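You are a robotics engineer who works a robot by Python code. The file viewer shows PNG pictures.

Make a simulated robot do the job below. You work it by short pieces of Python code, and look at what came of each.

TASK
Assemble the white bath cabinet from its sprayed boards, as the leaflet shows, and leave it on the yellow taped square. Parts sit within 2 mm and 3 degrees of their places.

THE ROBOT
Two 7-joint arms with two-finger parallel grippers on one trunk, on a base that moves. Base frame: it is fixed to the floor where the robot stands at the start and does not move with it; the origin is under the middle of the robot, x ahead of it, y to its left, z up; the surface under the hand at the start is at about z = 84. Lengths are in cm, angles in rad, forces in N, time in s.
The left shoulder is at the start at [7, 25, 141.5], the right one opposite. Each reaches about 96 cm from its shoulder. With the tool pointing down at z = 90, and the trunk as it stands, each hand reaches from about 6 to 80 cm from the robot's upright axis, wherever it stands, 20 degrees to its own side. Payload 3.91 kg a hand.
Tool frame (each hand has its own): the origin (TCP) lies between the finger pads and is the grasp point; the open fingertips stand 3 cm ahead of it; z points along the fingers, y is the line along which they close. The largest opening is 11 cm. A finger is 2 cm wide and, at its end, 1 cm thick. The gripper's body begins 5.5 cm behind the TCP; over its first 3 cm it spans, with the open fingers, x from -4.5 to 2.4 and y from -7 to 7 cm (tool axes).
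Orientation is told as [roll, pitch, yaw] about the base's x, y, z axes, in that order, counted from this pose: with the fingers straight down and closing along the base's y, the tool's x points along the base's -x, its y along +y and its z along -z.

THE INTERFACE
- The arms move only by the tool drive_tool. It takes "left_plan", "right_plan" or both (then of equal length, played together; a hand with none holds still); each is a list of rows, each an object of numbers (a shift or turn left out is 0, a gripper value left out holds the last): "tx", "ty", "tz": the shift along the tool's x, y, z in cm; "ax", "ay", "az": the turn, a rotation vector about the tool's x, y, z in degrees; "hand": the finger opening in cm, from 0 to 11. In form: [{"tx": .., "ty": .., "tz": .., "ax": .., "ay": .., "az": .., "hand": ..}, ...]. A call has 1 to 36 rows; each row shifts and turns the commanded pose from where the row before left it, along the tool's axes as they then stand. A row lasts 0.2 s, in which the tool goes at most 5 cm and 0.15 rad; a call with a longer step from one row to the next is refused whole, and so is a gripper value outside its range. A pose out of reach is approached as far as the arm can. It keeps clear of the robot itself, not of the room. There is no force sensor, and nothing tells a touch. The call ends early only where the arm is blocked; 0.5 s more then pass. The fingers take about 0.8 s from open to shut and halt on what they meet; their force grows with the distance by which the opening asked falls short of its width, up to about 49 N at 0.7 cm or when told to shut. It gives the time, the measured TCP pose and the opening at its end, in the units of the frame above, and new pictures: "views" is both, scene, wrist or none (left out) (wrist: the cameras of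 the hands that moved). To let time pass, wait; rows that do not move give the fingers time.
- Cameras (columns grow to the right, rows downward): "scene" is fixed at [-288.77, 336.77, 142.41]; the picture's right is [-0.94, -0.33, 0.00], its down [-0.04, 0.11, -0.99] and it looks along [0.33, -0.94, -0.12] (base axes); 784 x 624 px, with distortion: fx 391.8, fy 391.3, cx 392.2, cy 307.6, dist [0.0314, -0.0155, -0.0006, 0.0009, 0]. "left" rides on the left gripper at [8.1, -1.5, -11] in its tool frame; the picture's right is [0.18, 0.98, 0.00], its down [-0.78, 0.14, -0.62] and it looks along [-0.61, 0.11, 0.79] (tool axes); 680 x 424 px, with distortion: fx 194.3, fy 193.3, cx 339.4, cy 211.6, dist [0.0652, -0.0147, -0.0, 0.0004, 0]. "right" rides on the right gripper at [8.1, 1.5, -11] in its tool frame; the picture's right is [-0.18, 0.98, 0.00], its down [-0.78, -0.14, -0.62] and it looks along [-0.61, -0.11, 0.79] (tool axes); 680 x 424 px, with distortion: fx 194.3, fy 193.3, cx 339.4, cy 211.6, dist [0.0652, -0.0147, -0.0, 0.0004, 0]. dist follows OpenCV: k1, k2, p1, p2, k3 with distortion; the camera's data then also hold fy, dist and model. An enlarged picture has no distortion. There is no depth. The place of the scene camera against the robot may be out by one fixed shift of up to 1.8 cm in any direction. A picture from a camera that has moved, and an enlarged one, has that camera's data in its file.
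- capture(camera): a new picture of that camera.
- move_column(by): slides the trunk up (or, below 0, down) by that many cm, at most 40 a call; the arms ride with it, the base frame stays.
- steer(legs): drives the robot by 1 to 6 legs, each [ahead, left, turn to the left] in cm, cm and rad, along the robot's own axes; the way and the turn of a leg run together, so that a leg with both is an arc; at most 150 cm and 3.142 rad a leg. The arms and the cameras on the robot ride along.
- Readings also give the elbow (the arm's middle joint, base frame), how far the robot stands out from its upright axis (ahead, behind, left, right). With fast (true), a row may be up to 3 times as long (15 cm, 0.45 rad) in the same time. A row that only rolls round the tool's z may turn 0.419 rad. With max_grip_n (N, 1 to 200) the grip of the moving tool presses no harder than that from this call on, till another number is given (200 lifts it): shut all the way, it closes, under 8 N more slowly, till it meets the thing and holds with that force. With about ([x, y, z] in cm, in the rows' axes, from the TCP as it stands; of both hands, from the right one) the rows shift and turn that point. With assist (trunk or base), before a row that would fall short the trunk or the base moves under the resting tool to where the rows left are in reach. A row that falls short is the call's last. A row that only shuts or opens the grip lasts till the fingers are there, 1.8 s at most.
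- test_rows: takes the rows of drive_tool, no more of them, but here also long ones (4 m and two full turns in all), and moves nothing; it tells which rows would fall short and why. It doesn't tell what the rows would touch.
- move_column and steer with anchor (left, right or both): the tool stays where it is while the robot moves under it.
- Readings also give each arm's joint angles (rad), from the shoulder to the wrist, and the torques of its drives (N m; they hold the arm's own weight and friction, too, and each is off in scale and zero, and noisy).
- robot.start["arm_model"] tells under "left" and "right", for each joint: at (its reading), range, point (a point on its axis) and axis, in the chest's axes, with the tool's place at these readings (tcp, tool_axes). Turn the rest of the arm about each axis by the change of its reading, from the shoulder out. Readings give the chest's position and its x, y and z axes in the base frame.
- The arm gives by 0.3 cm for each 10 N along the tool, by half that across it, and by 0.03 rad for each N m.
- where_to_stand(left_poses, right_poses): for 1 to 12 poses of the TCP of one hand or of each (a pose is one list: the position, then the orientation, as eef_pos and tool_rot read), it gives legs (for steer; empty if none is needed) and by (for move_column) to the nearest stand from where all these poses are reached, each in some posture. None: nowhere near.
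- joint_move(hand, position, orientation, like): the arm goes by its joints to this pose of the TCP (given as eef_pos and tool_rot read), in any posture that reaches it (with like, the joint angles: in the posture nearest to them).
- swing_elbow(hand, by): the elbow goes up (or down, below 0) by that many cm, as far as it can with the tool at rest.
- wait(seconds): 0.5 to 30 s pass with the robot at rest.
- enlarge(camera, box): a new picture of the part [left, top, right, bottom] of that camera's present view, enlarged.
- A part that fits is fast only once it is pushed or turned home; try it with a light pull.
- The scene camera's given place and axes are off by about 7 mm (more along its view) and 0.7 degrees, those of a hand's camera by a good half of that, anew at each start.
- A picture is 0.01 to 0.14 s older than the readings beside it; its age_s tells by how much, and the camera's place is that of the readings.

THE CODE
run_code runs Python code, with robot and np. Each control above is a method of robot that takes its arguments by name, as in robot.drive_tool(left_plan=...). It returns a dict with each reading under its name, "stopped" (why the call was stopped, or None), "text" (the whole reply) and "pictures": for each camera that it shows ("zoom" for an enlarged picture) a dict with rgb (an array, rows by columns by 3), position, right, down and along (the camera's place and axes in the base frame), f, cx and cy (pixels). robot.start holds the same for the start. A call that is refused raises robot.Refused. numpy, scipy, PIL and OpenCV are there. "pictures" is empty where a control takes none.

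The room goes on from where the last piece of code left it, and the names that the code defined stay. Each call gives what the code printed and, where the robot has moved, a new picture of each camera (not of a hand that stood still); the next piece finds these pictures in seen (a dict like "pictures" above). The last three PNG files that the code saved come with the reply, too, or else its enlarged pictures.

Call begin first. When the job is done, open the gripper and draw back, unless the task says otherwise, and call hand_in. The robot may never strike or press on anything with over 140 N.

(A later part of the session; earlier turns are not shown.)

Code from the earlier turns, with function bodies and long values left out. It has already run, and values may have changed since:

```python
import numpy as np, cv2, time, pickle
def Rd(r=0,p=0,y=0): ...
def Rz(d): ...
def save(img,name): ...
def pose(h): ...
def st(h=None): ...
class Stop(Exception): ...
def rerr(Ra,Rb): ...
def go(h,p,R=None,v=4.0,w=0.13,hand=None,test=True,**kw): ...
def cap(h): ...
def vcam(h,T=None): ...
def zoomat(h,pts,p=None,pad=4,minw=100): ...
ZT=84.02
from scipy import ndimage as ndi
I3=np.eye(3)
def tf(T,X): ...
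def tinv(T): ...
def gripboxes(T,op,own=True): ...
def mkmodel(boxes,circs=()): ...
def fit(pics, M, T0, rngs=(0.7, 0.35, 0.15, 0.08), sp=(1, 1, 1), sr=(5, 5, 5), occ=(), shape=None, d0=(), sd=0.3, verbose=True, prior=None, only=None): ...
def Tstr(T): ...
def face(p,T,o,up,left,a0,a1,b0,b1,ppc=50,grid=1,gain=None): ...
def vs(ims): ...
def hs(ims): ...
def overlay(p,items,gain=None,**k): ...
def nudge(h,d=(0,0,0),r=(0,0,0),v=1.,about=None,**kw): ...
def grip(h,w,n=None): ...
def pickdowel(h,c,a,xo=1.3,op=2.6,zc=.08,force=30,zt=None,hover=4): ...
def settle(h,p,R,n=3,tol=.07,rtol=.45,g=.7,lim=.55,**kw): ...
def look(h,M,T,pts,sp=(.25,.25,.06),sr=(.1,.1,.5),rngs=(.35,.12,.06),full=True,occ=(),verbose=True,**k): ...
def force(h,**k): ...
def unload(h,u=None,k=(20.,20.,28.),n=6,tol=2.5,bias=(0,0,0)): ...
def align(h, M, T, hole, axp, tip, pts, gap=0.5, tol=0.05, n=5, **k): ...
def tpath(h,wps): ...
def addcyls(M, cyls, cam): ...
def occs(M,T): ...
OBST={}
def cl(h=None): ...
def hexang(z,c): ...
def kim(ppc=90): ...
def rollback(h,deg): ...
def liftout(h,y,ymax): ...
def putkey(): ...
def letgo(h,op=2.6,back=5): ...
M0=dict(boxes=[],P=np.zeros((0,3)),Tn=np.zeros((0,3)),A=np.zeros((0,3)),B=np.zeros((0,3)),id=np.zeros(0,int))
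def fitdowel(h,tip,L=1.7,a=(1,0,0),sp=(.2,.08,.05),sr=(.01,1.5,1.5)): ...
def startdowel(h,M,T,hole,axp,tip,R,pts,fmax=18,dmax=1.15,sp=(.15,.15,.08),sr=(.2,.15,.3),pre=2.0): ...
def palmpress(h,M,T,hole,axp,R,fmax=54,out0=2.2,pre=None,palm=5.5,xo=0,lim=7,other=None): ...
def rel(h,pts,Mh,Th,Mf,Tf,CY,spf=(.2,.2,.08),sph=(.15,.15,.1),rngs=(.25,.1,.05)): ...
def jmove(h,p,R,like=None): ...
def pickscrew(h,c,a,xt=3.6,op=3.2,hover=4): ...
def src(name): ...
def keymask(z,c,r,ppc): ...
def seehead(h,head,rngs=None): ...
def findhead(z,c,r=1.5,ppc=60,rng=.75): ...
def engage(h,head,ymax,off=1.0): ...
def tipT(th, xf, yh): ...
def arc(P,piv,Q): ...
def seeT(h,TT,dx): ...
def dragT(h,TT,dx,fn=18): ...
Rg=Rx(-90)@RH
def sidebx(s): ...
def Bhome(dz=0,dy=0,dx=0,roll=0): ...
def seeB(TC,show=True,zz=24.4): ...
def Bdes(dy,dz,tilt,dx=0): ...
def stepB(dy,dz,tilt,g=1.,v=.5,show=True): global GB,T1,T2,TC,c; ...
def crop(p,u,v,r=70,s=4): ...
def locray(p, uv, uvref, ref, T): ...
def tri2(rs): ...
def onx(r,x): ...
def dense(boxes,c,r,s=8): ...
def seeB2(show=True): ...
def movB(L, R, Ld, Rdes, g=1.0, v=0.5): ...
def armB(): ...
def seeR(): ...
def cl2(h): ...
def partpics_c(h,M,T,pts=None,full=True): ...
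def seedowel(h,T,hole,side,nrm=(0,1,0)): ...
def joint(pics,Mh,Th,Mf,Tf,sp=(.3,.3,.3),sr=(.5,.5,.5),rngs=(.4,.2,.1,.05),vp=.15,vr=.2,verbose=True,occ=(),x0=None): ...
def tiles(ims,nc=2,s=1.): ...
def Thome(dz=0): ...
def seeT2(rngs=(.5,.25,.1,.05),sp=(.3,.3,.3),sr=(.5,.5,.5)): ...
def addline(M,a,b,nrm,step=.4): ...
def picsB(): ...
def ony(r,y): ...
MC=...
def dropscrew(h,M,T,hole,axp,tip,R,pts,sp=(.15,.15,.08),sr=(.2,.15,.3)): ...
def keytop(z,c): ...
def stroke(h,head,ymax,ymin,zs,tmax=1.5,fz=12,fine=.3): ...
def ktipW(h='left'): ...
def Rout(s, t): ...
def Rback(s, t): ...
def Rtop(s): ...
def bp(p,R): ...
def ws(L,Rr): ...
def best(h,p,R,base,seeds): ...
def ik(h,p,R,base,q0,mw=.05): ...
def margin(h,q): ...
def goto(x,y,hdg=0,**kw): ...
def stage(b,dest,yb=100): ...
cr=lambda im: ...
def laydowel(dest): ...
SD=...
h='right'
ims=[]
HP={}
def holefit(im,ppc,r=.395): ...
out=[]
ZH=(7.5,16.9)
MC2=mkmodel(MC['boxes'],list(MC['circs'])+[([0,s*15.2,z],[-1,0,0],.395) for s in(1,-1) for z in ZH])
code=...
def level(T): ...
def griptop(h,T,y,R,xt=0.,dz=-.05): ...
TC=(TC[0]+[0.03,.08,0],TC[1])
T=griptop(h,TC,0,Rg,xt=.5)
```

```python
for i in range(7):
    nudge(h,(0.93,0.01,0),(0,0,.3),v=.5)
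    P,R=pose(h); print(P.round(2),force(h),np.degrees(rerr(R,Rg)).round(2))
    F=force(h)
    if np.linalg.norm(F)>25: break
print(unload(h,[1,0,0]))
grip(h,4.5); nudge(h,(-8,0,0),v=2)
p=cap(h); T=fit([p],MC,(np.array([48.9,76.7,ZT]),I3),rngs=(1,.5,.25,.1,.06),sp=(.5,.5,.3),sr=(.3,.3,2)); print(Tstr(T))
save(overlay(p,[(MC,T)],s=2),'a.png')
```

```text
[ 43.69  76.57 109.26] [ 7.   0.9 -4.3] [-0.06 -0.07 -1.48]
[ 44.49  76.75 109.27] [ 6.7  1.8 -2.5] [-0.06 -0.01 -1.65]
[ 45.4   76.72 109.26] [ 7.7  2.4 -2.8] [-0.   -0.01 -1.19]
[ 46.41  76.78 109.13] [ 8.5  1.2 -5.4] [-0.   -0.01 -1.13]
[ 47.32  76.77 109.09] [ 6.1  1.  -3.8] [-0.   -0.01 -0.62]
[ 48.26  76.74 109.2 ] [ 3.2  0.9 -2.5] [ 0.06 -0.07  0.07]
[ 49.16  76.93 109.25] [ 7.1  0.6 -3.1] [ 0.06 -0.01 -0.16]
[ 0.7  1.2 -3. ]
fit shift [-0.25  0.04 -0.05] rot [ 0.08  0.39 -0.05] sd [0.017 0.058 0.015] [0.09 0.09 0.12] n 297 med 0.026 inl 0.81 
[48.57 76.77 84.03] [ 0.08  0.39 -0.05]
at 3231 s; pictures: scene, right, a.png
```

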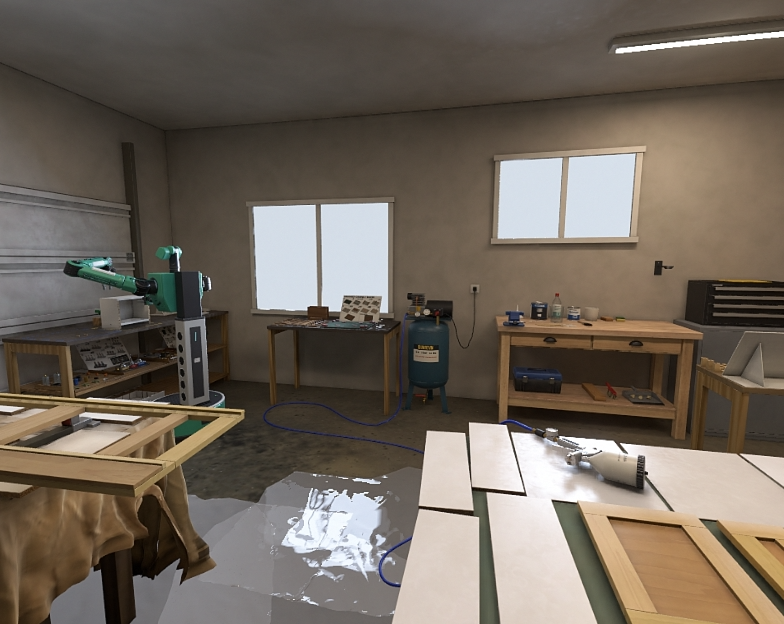

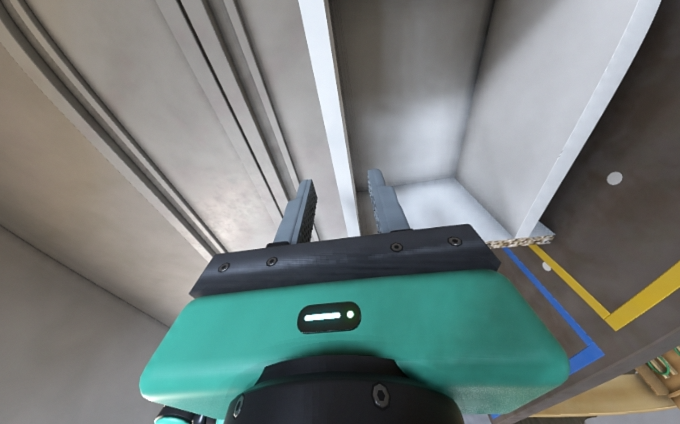

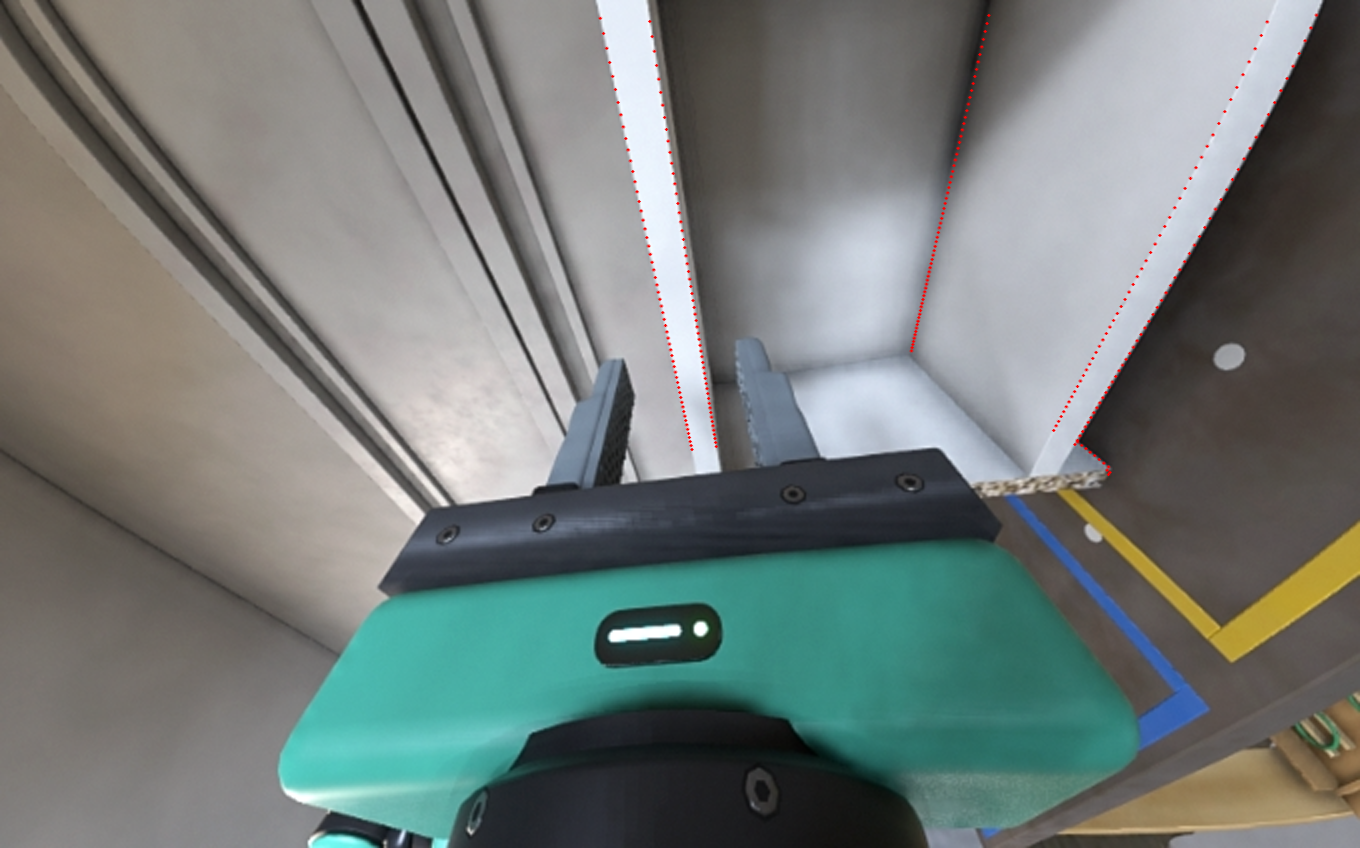

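```python
TC=(np.array([48.65,76.75,ZT]),Rz(-.05)); OBST['cab']=occs(MC,TC)
go('right',np.array([33,76,109.]),Rg); 
go('left',np.array([38,118,118.]),Rd(0,0,0))
goto(-9,101,-20); cl(); st()
h='left'; b=SD[0]
go(h,np.array([50,121,104.]),Rd(0,0,0)); cl(h)
o=pickdowel(h,b['c'],np.array([-1.,0,0]),force=200,zc=0); cl(h)
nudge(h,(0,0,10),v=3)
tip=fitdowel(h,pickdowel.ct+[1.5,0,0])
save(hs([pickdowel.im,fitdowel.im]),'a.png')
```

```text
base [ -9.074 101.079  -0.347] None
 clear left {'bench': 39.5, 'wall': 48.5, 'tools': 54.1, 'cab': 26.4} arms 33.7
 clear right {'bench': 18.7, 'wall': 64.2, 'tools': 46.3, 'cab': 13.9} arms 33.7
left pos [ 45.67 121.83 117.87] rpy [-0.2  0.  -0.1] open 2.99 q [ 2.37  1.29 -2.04  2.11  1.9  -1.71  1.14] elb [ 28. 154. 131.]
right pos [ 40.67  79.78 109.14] rpy [-90.   -0.1  89.8] open 4.46 q [ 1.47  0.57 -1.91  2.31 -0.37 -1.45  0.23] elb [ 15.  45. 118.]
chest [ -8.2 100.8 122.4] head -19.9 t 3235.7 stopped None
 clear left {'bench': 25.6, 'wall': 44.2, 'tools': 45.4, 'cab': 21.1} arms 33.0
dowel [ 50.04  121.044  84.42 ] -179.6 L 3.22 D 0.78 | in tool [1.42  0.066 2.595] [ 1.    -0.     0.004] z 87.01
opening 0.62
 clear left {'bench': 10.3, 'wall': 42.8, 'tools': 41.1, 'cab': 21.2} arms 33.9
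dowel tip [2.974 0.008 2.545] axis [ 1.    -0.     0.008] inl 1.00
at 3246 s; pictures: scene, right, left, a.png
```

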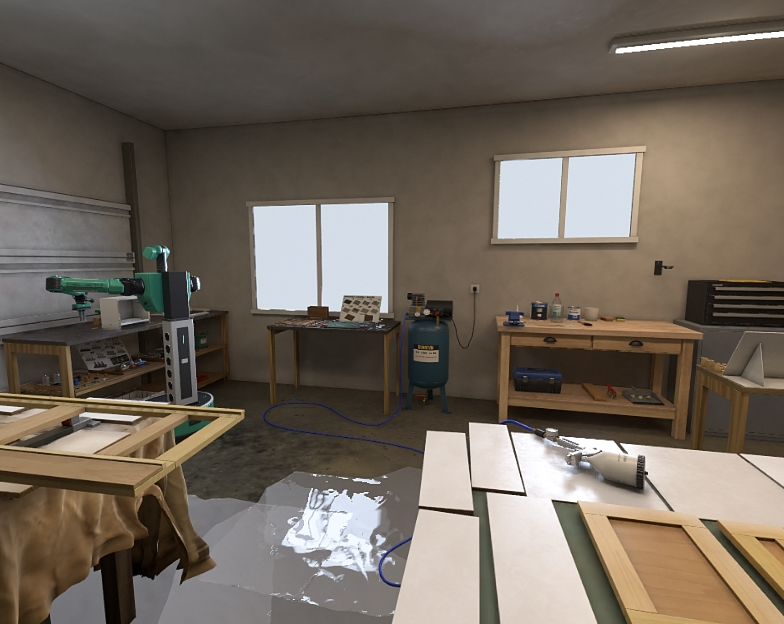

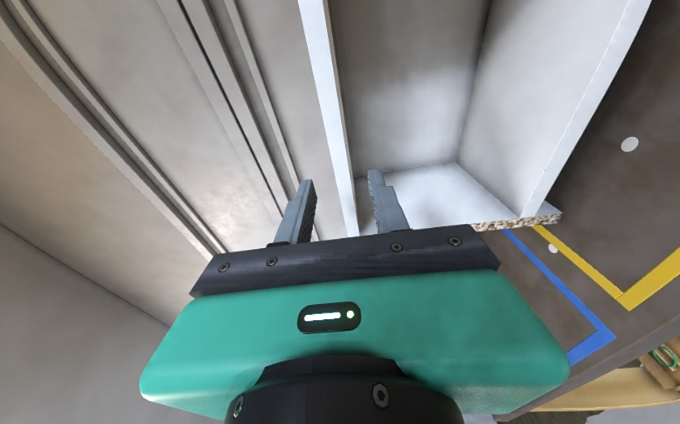

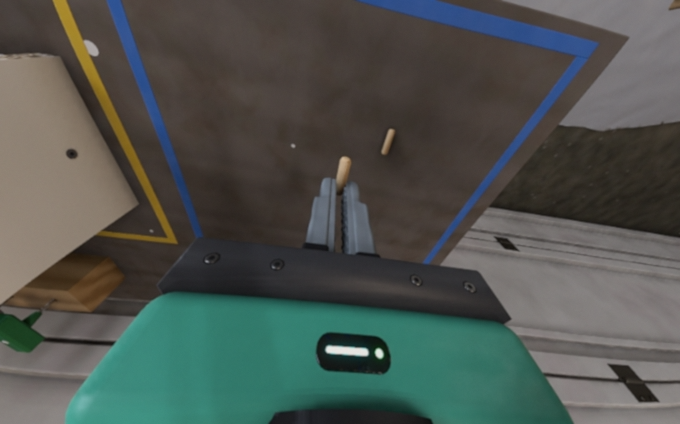

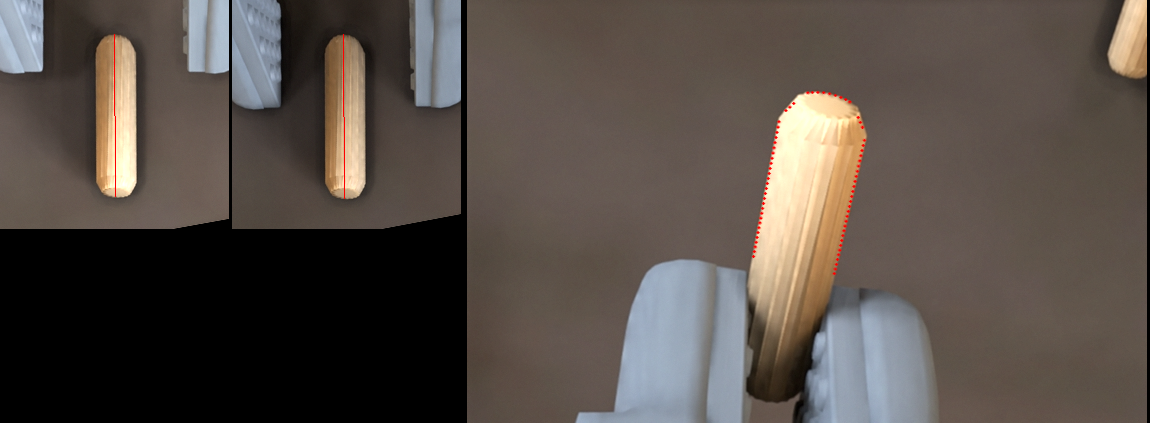

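```python
h='left'; tipL=tip.copy(); s=1
R1=Rout(1,20); hole=[0,15.2,16.9]
P1=tf(TC,hole)-np.array([3.,0,0])-R1@tipL
wp=[(np.array([48,116,106.]),Rd(0,0,90)),(np.array([48,114,106.]),Rout(1,85)),(np.array([44,106,105.]),Rout(1,50)),(P1+[0,5,1],R1),(P1,R1)]
print(tpath(h,wp))
for p,R in wp[:4]:
    go(h,p,R); cl(h)
st(h)
```

```text
left hand would fall short: row 4, 5, 6, 7, 8, 9, 10 (row 4: joint 3, 7 at its end (1 is at the shoulder); short by 0.3 cm and 0.262 rad; another posture of the arm reaches the last pose; with assist the robot looks for a place from which the rows are in reach)
 clear left {'bench': 27.5, 'wall': 44.4, 'tools': 44.0, 'cab': 14.5} arms 25.9
left hand would fall short: row 3, 4, 5, 6, 7, 8, 9, 10, 11, 12, 13 (row 3: joint 3, 7 at its end (1 is at the shoulder); short by 0.1 cm and 0.087 rad; another posture of the arm reaches the last pose; with assist the robot looks for a place from which the rows are in reach)
Traceback (most recent call last):
  File "code249", line 7, in <module>
    go(h,p,R); cl(h)
    ~~^^^^^^^
Stop: reach
at 3249 s; pictures: scene, left
```

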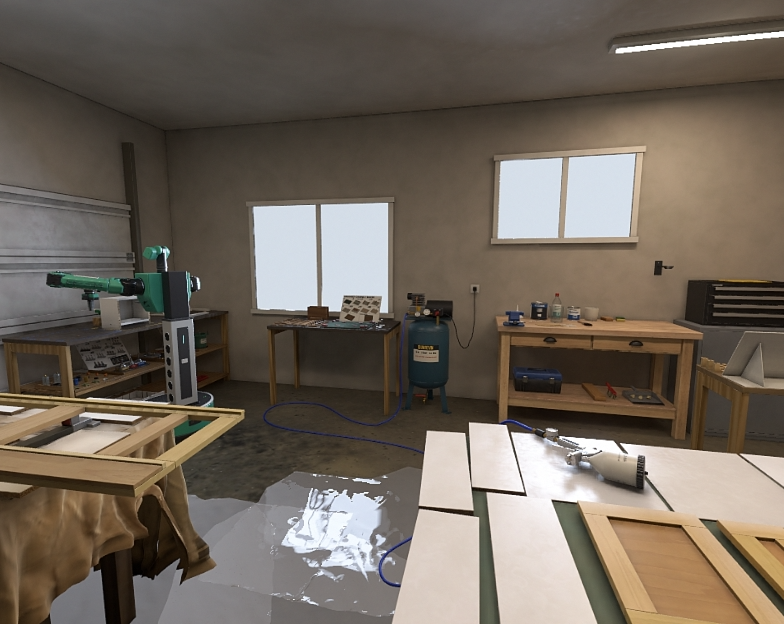

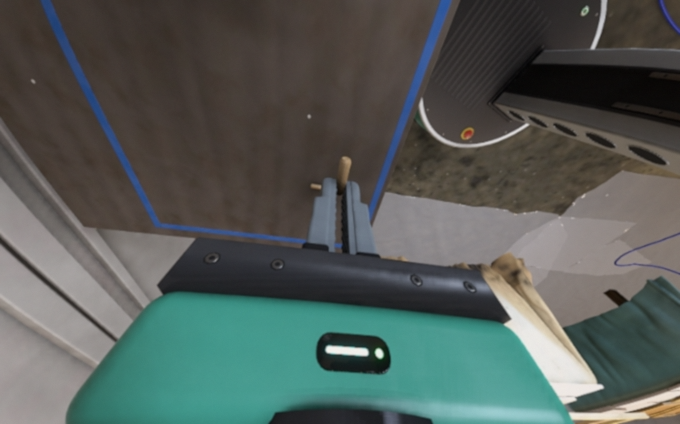

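```python
wp=[(np.array([48,116,106.]),Rd(0,0,0)),(np.array([48,116,106.]),Rd(0,0,-90)),(np.array([48,114,106.]),Rout(1,80)),(np.array([44,106,105.]),Rout(1,50)),(P1+[0,5,1],R1),(P1,R1)]
t=tpath(h,wp); print(t)
if t.startswith('every'):
    for p,R in wp[:5]:
        go(h,p,R); cl(h)
    st(h)
```

```text
every row is in reach
 clear left {'bench': 27.7, 'wall': 46.1, 'tools': 43.9, 'cab': 16.6} arms 27.9
 clear left {'bench': 27.5, 'wall': 44.3, 'tools': 43.9, 'cab': 18.9} arms 28.4
 clear left {'bench': 26.7, 'wall': 40.7, 'tools': 45.1, 'cab': 16.1} arms 26.2
 clear left {'bench': 21.5, 'wall': 44.5, 'tools': 44.8, 'cab': 13.3} arms 21.7
 clear left {'bench': 14.7, 'wall': 46.0, 'tools': 41.1, 'cab': 11.1} arms 19.1
left pos [ 42.83  99.45 102.78] rpy [  70.     0.2 -179.7] open 0.62 q [ 1.25  1.24 -1.62  2.2   2.25 -0.25 -2.61] elb [ 33. 152. 118.]
chest [ -8.  100.8 122.8] head -19.9 t 3261.0 stopped None
at 3261 s; pictures: scene, left
```

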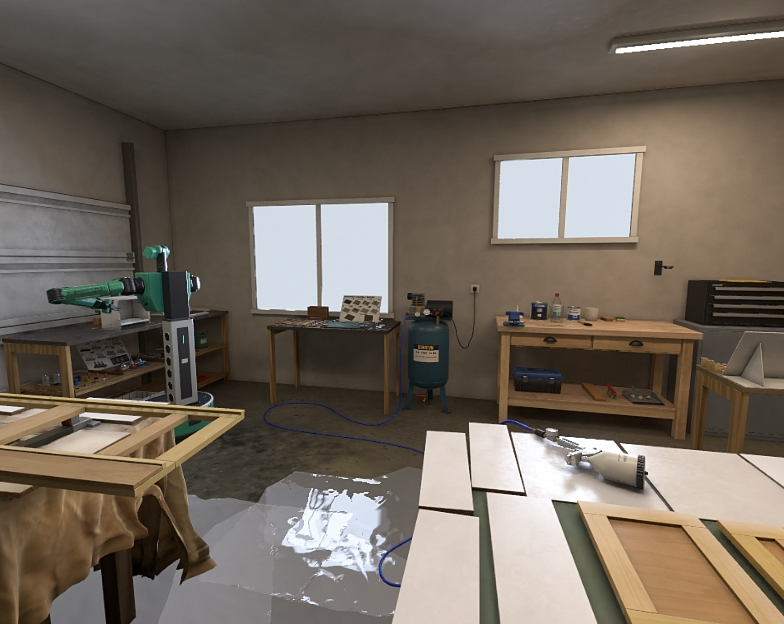

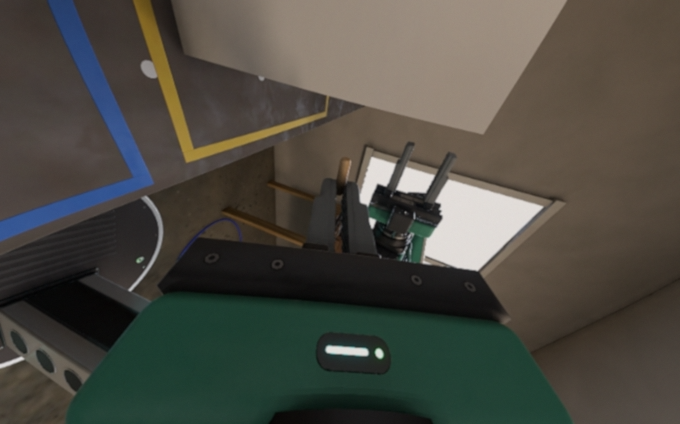

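```python
R1=Rout(1,32)
go(h,tf(TC,hole)-np.array([1.5,0,0])-R1@tipL,R1); st(h)
go('right',tf(TC,[-5.5,9,25.2]),TC[1]@Rg); cl()
def ptsS(s,zh): return [[[0,s*16,zh-2.5],[-2,s*15.2,zh+2.5]],[[0,s*16,0],[4,s*16,0],[0,s*16,3]],[[0,s*16,26],[4,s*16,26],[0,s*16,23]]]
TL=look(h,MC,TC,ptsS(1,16.9),rngs=(.6,.25,.1,.06),sp=(.3,.3,.2),sr=(.3,.3,.4)); print(Tstr(TL))
tc=tf(tinv(TL),tf(look.Tt,tipL)); print('tip in cabinet',tc.round(2))
ims=[overlay(p,[(MC,TL)]) for p in look.pp]
save(tiles(ims,2),'a.png')
p=cap('right'); z=zoomat('right',tf(TC,[[-2.5,15.2,15],[0.5,15.2,19]]))
TR=fit([p,z],MC2,TC,rngs=(.5,.25,.1,.06),sp=(.3,.3,.3),sr=(.4,.4,.5),occ=gripboxes(pose('left'),.8,own=False))
Md=addcyls(M0,[(tc-[1.8,0,0],np.array([1.,0,0]),1.8,.39)],tf(tinv(TR),z['position']))
save(hs([overlay(p,[(MC2,TR)]),overlay(z,[(MC2,TR),tf(TR,Md['P'])])]),'b.png')
```

```text
left pos [ 44.31  94.15 102.24] rpy [  58.     0.2 -179.9] open 0.62 q [ 1.73  1.01 -2.03  2.15  1.73 -0.25 -1.88] elb [ 39. 145. 125.]
chest [ -8.1 100.7 121.7] head -19.9 t 3261.8 stopped None
 clear left {'bench': 16.1, 'wall': 44.3, 'tools': 36.3, 'cab': 4.5} arms 6.9
 clear right {'bench': 18.2, 'wall': 61.6, 'tools': 44.0, 'cab': 11.4} arms 6.9
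fit shift [-0.2  -0.05 -0.05] rot [-0.1  -0.01 -0.06] sd [0.053 0.044 0.03 ] [0.23 0.08 0.19] n 176 med 0.005 inl 0.99 
[48.45 76.68 83.97] [-0.1  -0.01 -0.11]
tip in cabinet [-1.15 15.31 17.03]
fit shift [-0.06  0.04  0.06] rot [ 0.11 -0.39  0.09] sd [0.03  0.022 0.012] [0.07 0.1  0.15] n 372 med 0.022 inl 0.79
at 3263 s; pictures: scene, right, left, a.png, b.png
```

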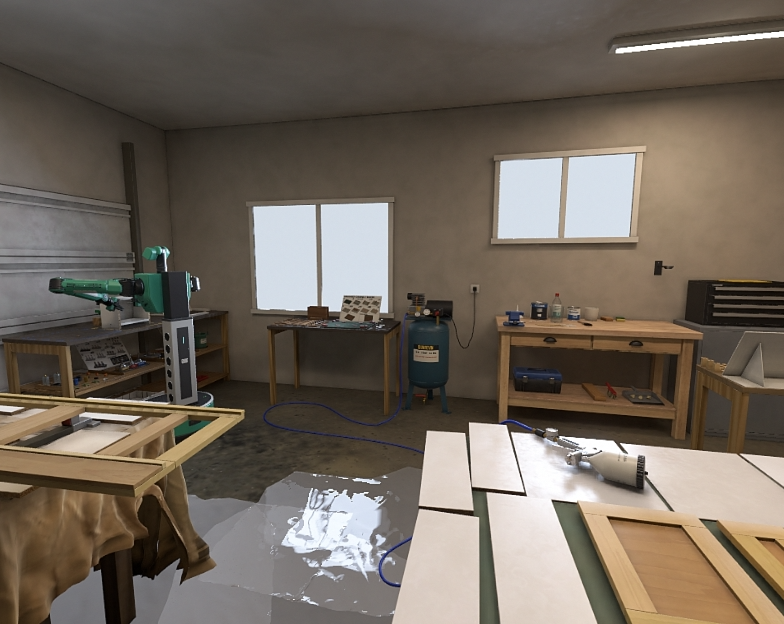

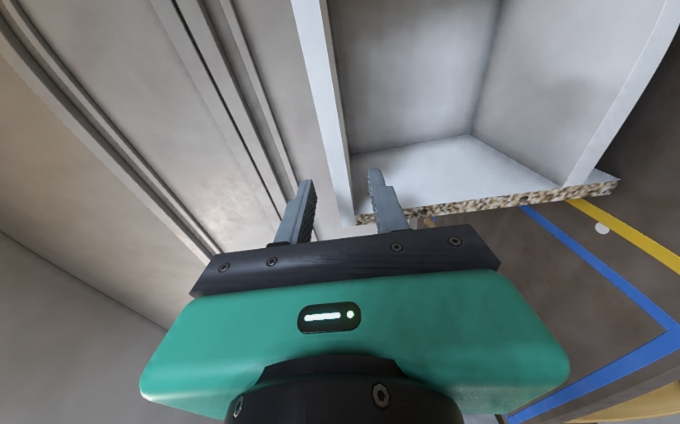

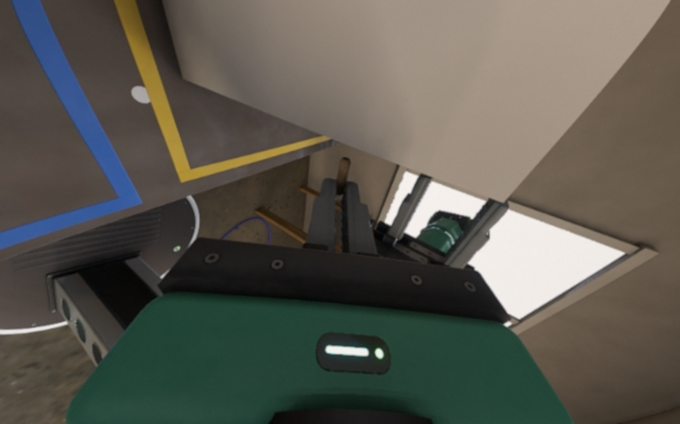

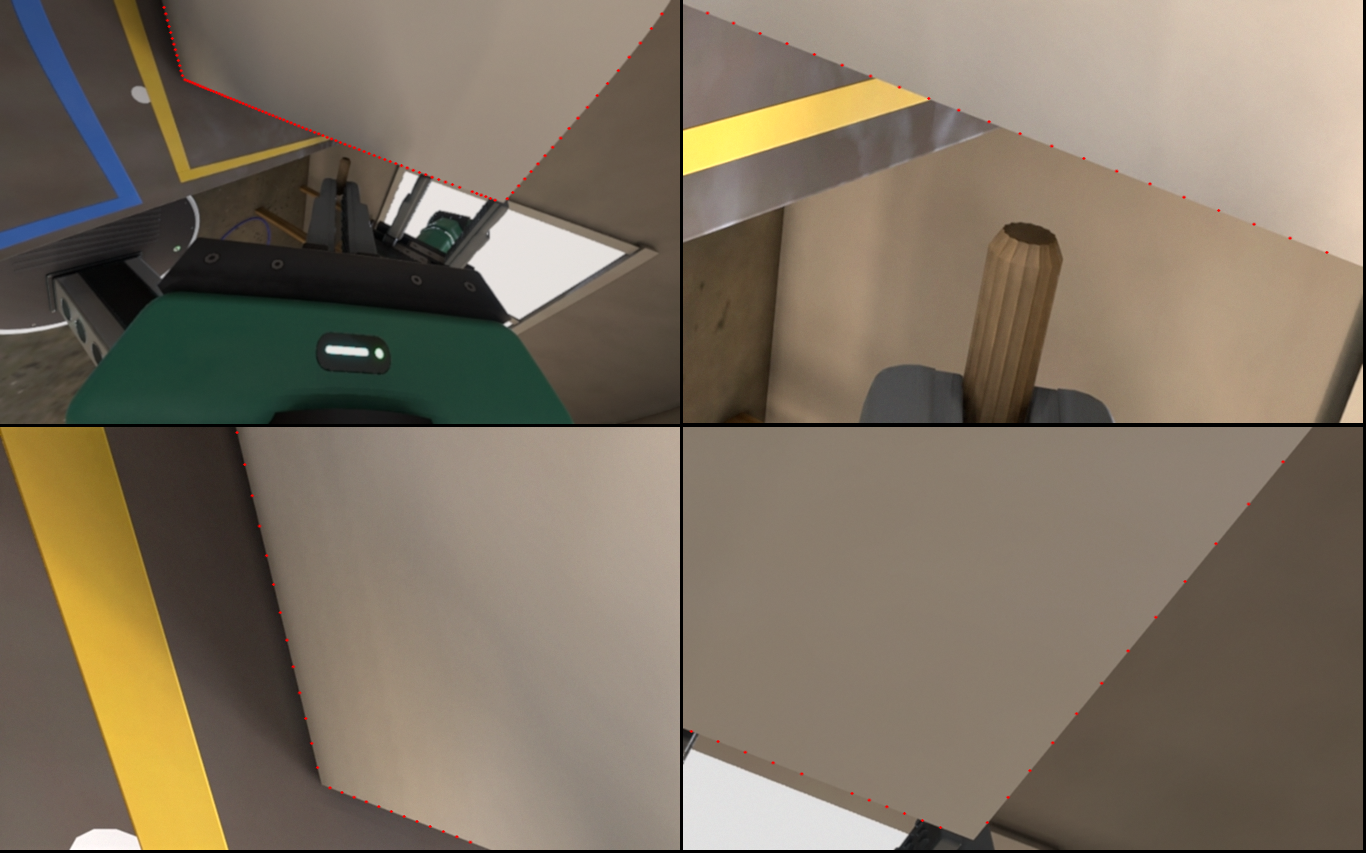

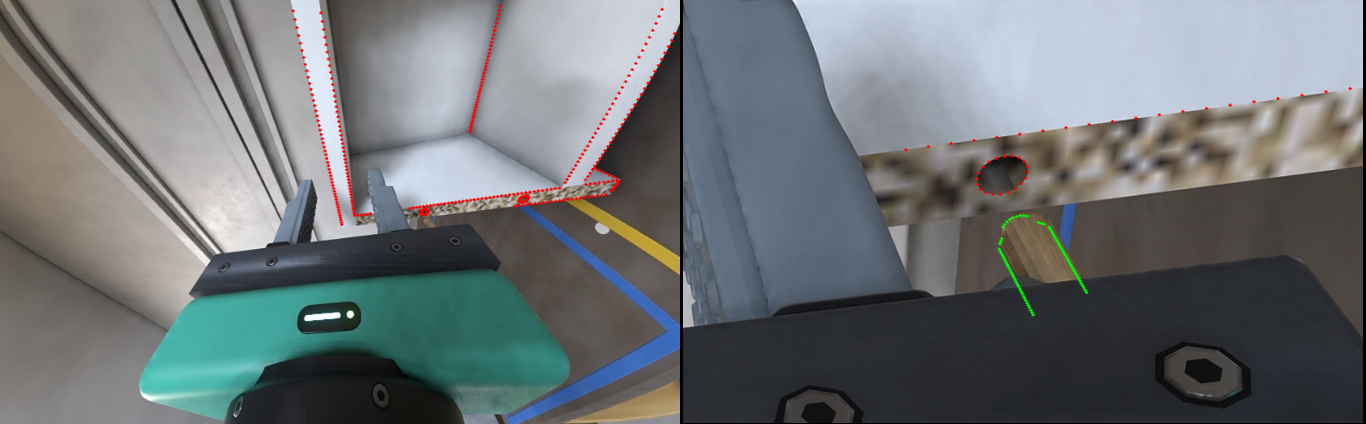

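```python
P=tf(TR,[-.6,9,25.12]); go('right',P,TC[1]@Rg,v=1.5); settle('right',P,TC[1]@Rg,n=2,v=1); F0r=force('right')
print(grip('right',0,200),F0r,force('right')); cl()
TL=startdowel(h,MC,TL,hole,[1,0,0],tipL,R1,ptsS(1,16.9),fmax=17,dmax=1.5,sp=(.2,.2,.15),sr=(.3,.3,.5),pre=0)
print(force('right'),force('left'),Tstr(TL))
z=zoomat('right',tf(TC,[[-2.5,15.2,15],[0.5,15.2,19]]))
save(hs([overlay(look.pp[1],[(MC,TL)]),z['rgb']]),'a.png')
```

```text
1.55 [-0.7 -0.2  0.3] [-1.4 -2.6 -0.8]
 clear left {'bench': 16.1, 'wall': 44.3, 'tools': 36.3, 'cab': 4.5} arms 5.4
 clear right {'bench': 18.4, 'wall': 57.0, 'tools': 39.4, 'cab': 6.7} arms 5.4
  align lat [0.   0.12 0.09] gap 1.19 sd [0.06 0.05 0.03] inl 0.98
  align lat [ 0.   -0.03 -0.05] gap 0.27 sd [0.06 0.04 0.02] inl 0.99
  align lat [ 0.    0.03 -0.03] gap 0.30 sd [0.05 0.04 0.02] inl 0.97
-0.14:-1 0.06:0 0.27:2 0.29:4 0.31:4 0.51:7 0.79:8 0.94:10 1.03:12 1.06:13 1.26:15 1.43:17 depth 0.9 [0.   0.03 0.03] [17.3 -4.9 -6.5]
[-7.3 -0.3 -0.9] [-0.7  1.6 -2.8] [48.88 76.54 84.16] [-0.32  0.03 -0.74]
at 3275 s; pictures: scene, right, left, a.png
```

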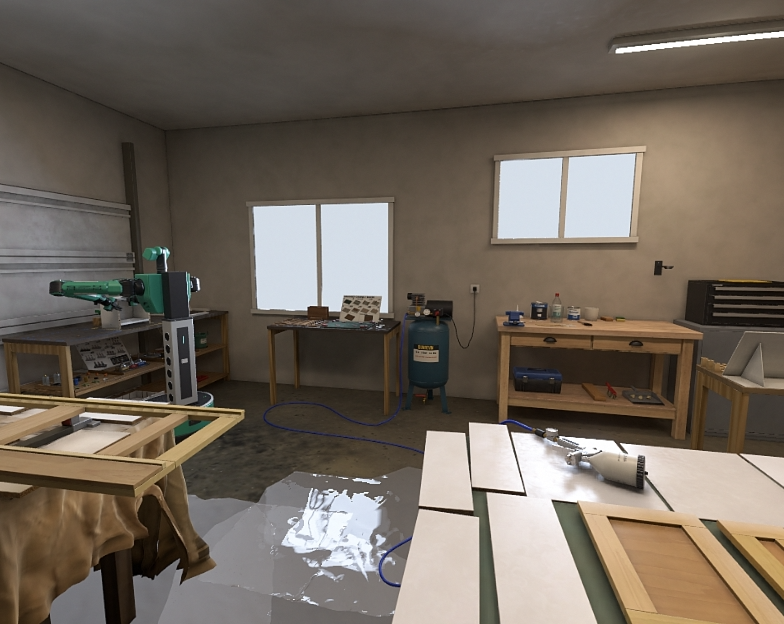

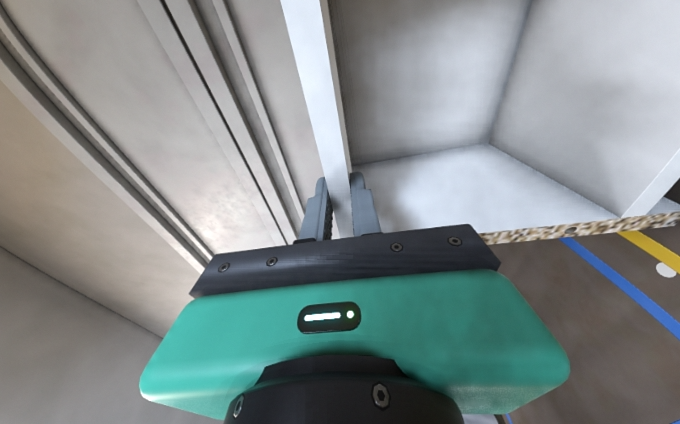

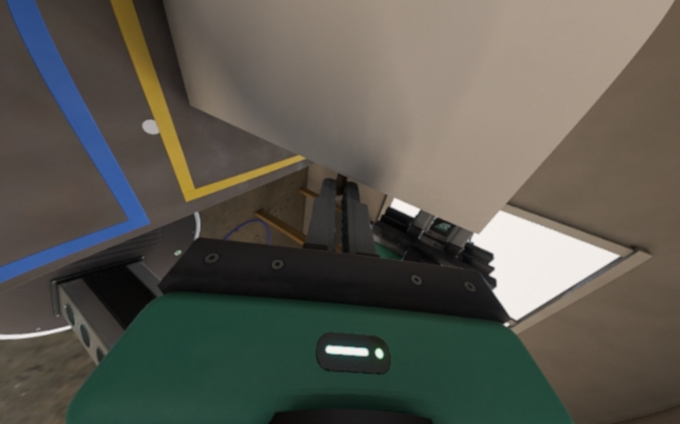

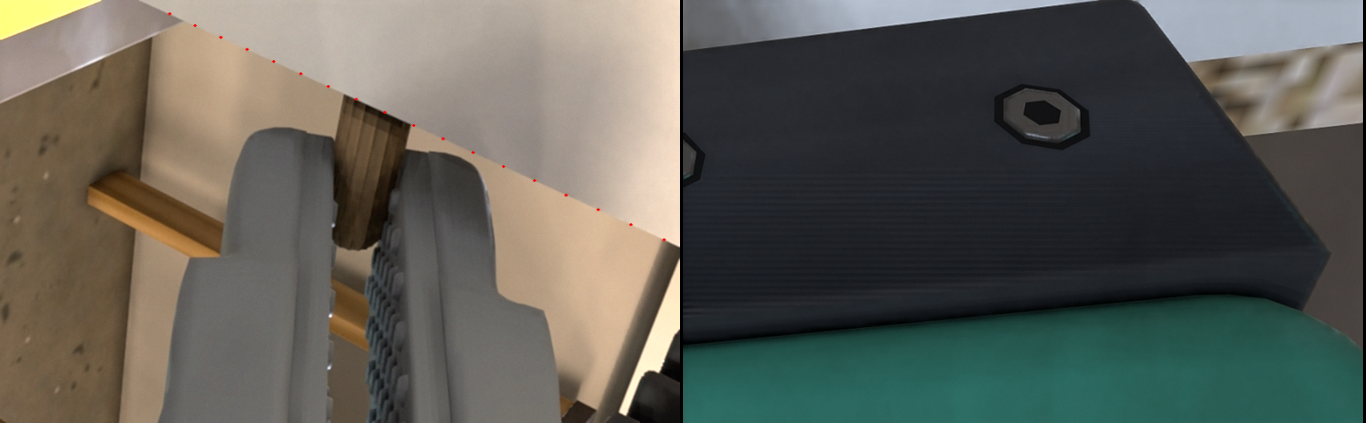

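```python
print(unload('right',[1,0,0],bias=F0r), unload('left',None))
letgo(h,2.6,6)
z=zoomat(h,tf(TC,[[-2.5,15.2,15],[0.5,15.2,19]])); a=z['rgb']
for p,R in [(np.array([45,108,106.]),Rout(1,55)),(np.array([48,116,106.]),Rout(1,85)),(np.array([49,122,104.]),Rd(0,0,-90)),(np.array([50,126,102.]),Rd(0,0,0))]:
    go(h,p,R)
st(h)
o=pickdowel(h,SD[1]['c'],np.array([-1.,0,0]),force=200,zc=0); cl(h)
nudge(h,(0,0,10),v=3)
tipL=fitdowel(h,pickdowel.ct+[1.5,0,0])
save(hs([a,fitdowel.im]),'a.png')
```

```text
[0.4 3.3 0.5] [ 0.9  0.3 -0.8]
left pos [ 50.18 126.02 102.02] rpy [-0.1  0.1  0.2] open 2.6 q [ 1.82  1.4  -1.89  2.05  1.57 -1.48  0.99] elb [ 28. 156. 125.]
chest [ -8.1 100.8 123. ] head -19.9 t 3288.5 stopped None
dowel [ 50.17  126.945  84.42 ] 179.8 L 3.24 D 0.78 | in tool [1.209 0.179 2.742] [1.    0.003 0.002] z 87.16
opening 0.62
 clear left {'bench': 10.4, 'wall': 42.8, 'tools': 46.0, 'cab': 27.1} arms 31.2
dowel tip [2.808 0.049 2.699] axis [1.    0.014 0.005] inl 1.00
at 3296 s; pictures: scene, left, a.png
```

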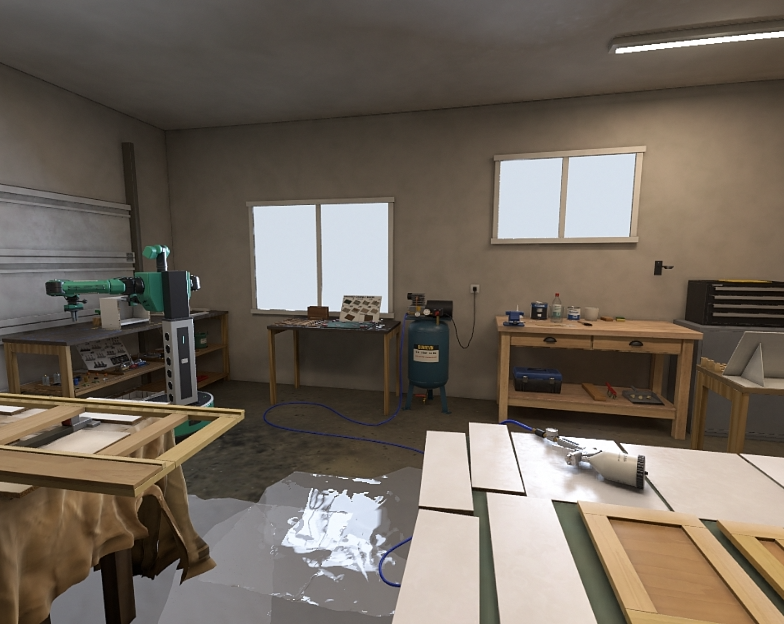

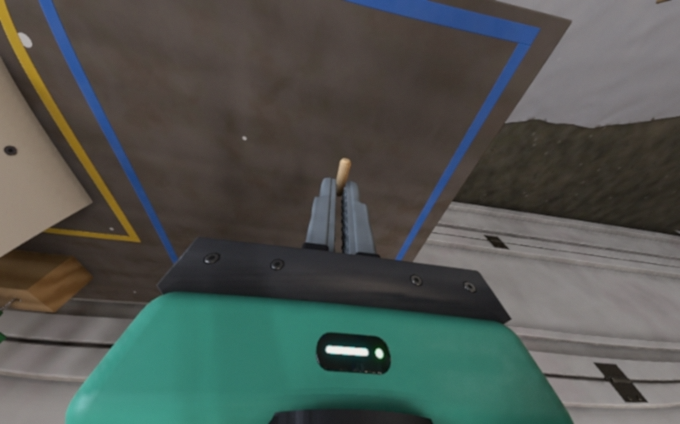

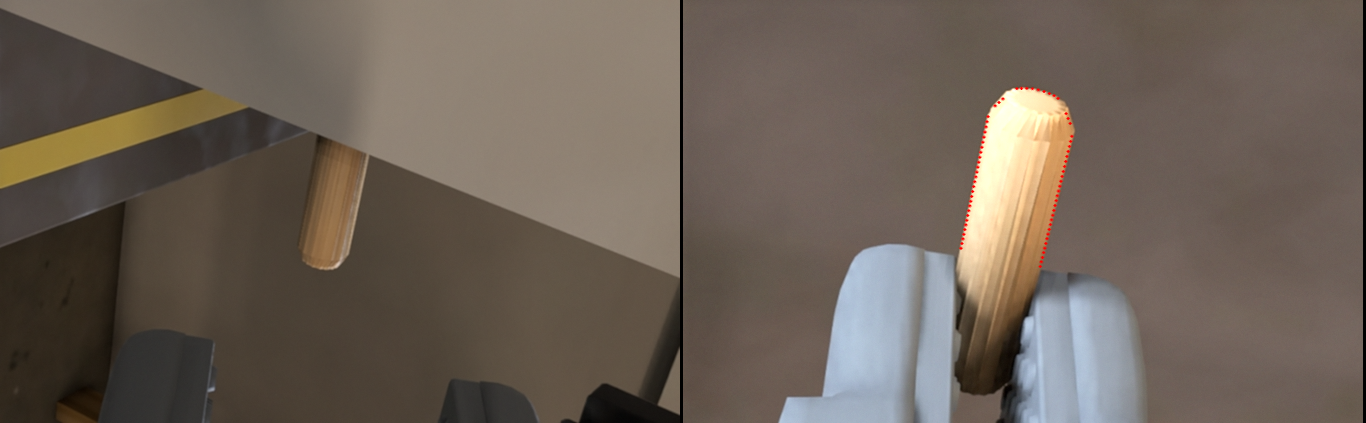

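```python
hole=[0,15.2,7.5]; R1=TL[1]@Rout(1,30) if False else Rz(-.3)@Rout(1,30)
P1=tf(TC,hole)-np.array([2.2,0,0])-R1@tipL
wp=[(np.array([49,120,104.]),Rd(0,0,-90)),(np.array([48,114,103.]),Rout(1,80)),(np.array([44,108,99.]),Rout(1,50)),(P1+[0,5,1],R1),(P1,R1)]
t=tpath(h,wp); print(t)
if not t.startswith('every'): raise Stop('reach')
for p,R in wp:
    go(h,p,R)
cl(); st(h)
TL=look(h,MC,TC,ptsS(1,7.5),rngs=(.6,.25,.1,.06),sp=(.3,.3,.2),sr=(.3,.3,.5)); print(Tstr(TL))
tc=tf(tinv(TL),tf(look.Tt,tipL)); print('tip in cabinet',tc.round(2))
save(tiles([overlay(p,[(MC,TL)]) for p in look.pp],2),'a.png')
```

```text
every row is in reach
 clear left {'bench': 6.2, 'wall': 44.9, 'tools': 35.0, 'cab': 5.2} arms 6.4
 clear right {'bench': 18.3, 'wall': 56.7, 'tools': 39.1, 'cab': 6.4} arms 6.4
left pos [43.81 94.6  92.74] rpy [ 59.9   0.1 179.7] open 0.62 q [ 1.28  1.01 -1.8   2.05  1.63 -0.2  -2.06] elb [ 38. 145. 116.]
chest [ -8.1 100.7 122.7] head -19.9 t 3305.4 stopped None
fit shift [ 0.22 -0.16  0.04] rot [ 0.   -0.04 -0.22] sd [0.091 0.157 0.17 ] [0.29 0.08 0.32] n 192 med 0.006 inl 1.00 
[48.88 76.63 84.05] [ 0.   -0.04 -0.27]
tip in cabinet [-2.35 15.55  7.43]
at 3305 s; pictures: scene, left, a.png
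```

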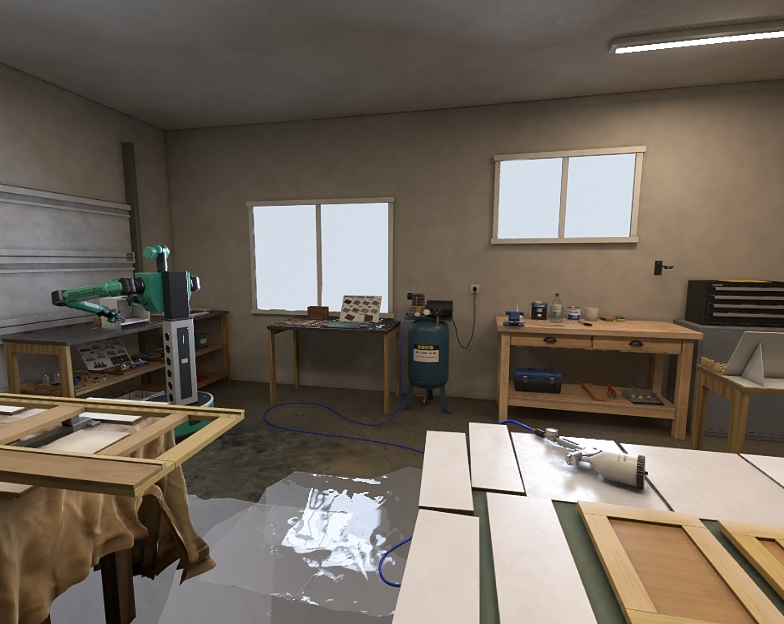

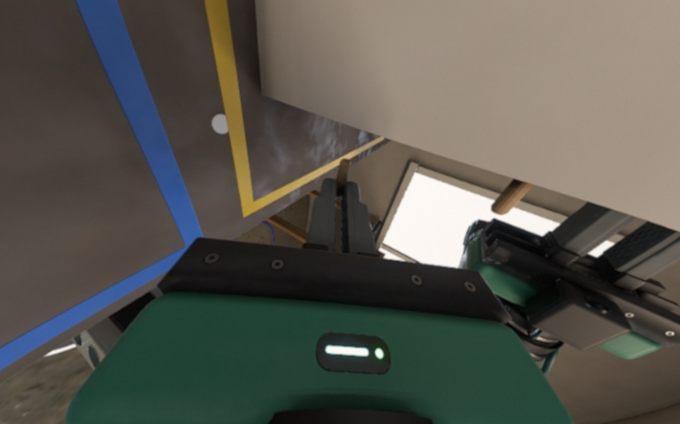

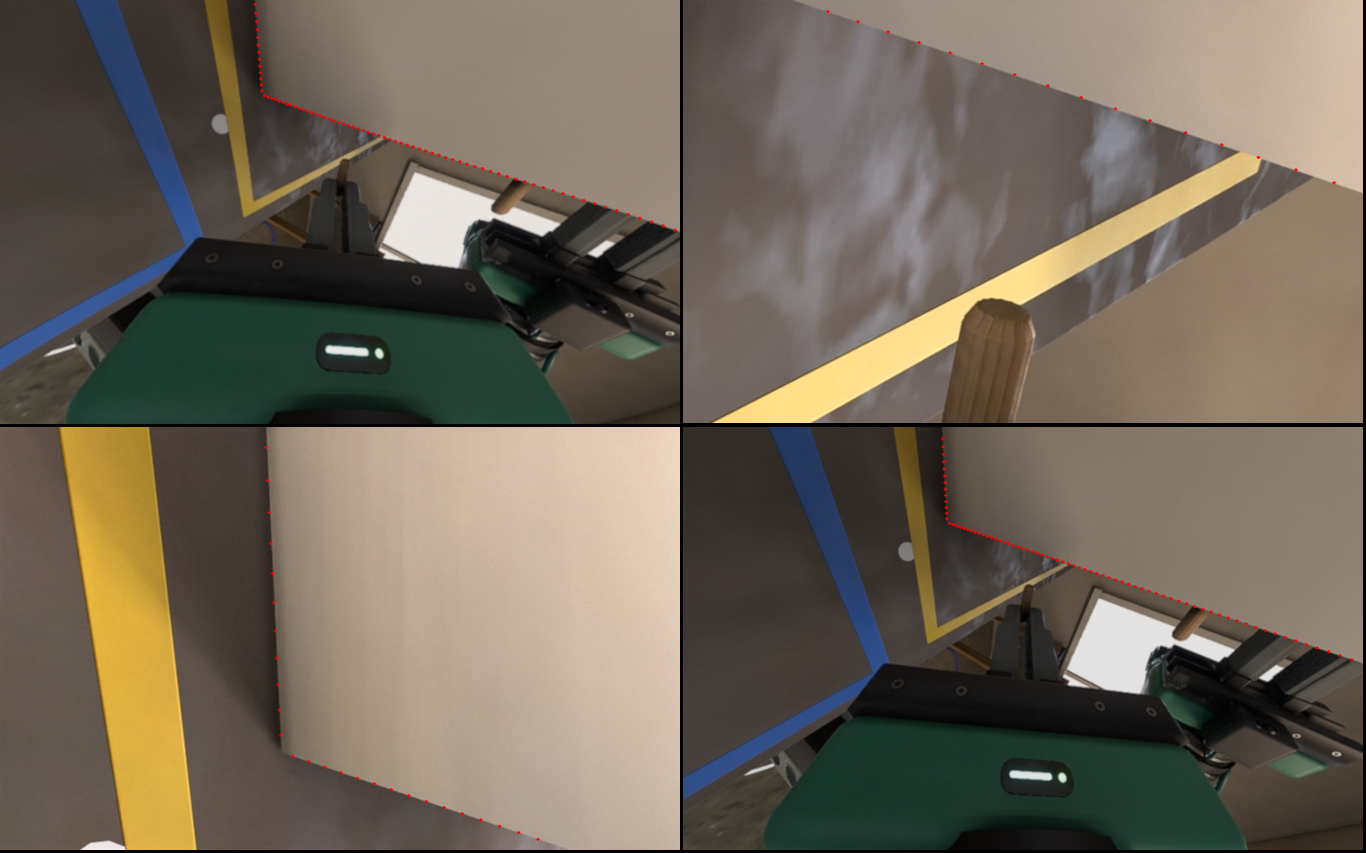

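```python
code='''
def withdowels(M,T,cam,L):
    return addcyls(M,[(np.array([0,y,z],float),np.array([-1.,0,0]),l,.39) for y,z,l in L],tf(tinv(T),cam))
def ptsLow(s): return [[[0,s*16,5],[-2,s*15.2,10]],[[0,s*16,0],[4,s*16,0],[0,s*16,3]],[[0,s*16,15.5],[-2.3,s*15.2,18]]]
def othercheck(ho,h,tc,s,zh):
    p=cap(ho); z=zoomat(ho,tf(TC,[[-2,s*15.2,zh-1.5],[0.5,s*15.2,zh+1.5]]))
    TR=fit([p,z],MC2,TC,rngs=(.5,.25,.1,.06),sp=(.3,.3,.3),sr=(.4,.4,.5),occ=gripboxes(pose(h),.8,own=False))
    Md=addcyls(M0,[(tc-[1.8,0,0],np.array([1.,0,0]),1.8,.39)],tf(tinv(TR),z['position']))
    return overlay(z,[(MC2,TR),tf(TR,Md['P'])])
'''
open('lib47.py','w').write(code); exec(code)
go(h,tf(TL,hole)-np.array([.8,0,0])-R1@tipL,R1,v=1)
MCd=withdowels(MC,TL,vcam(h)['position'],[(15.2,16.9,2.1)])
TL,gap=align(h,MCd,TL,hole,[1,0,0],tipL,ptsLow(1),gap=.5,tol=.06,sp=(.25,.25,.15),sr=(.3,.3,.5),rngs=(.4,.2,.1,.06))
tc=tf(tinv(TL),tf(look.Tt,tipL)); print('tip in cabinet',tc.round(2),Tstr(TL))
TC=level(TL)
im=othercheck('right',h,tc,1,7.5)
save(tiles([overlay(p,[(MCd,TL)]) for p in look.pp[1:]]+[im],2),'a.png')
```

```text
align lat [ 0.  0. -0.] gap 0.64 sd [0.07 0.04 0.03] inl 0.88
tip in cabinet [-0.64 15.2   7.5 ] [48.64 76.49 84.06] [-0.66  0.23 -0.84]
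fit shift [-0.02  0.19 -0.02] rot [ 0.05  0.04 -0.08] sd [0.046 0.036 0.013] [0.11 0.12 0.16] n 222 med 0.008 inl 0.73
at 3306 s; pictures: scene, left, a.png
```

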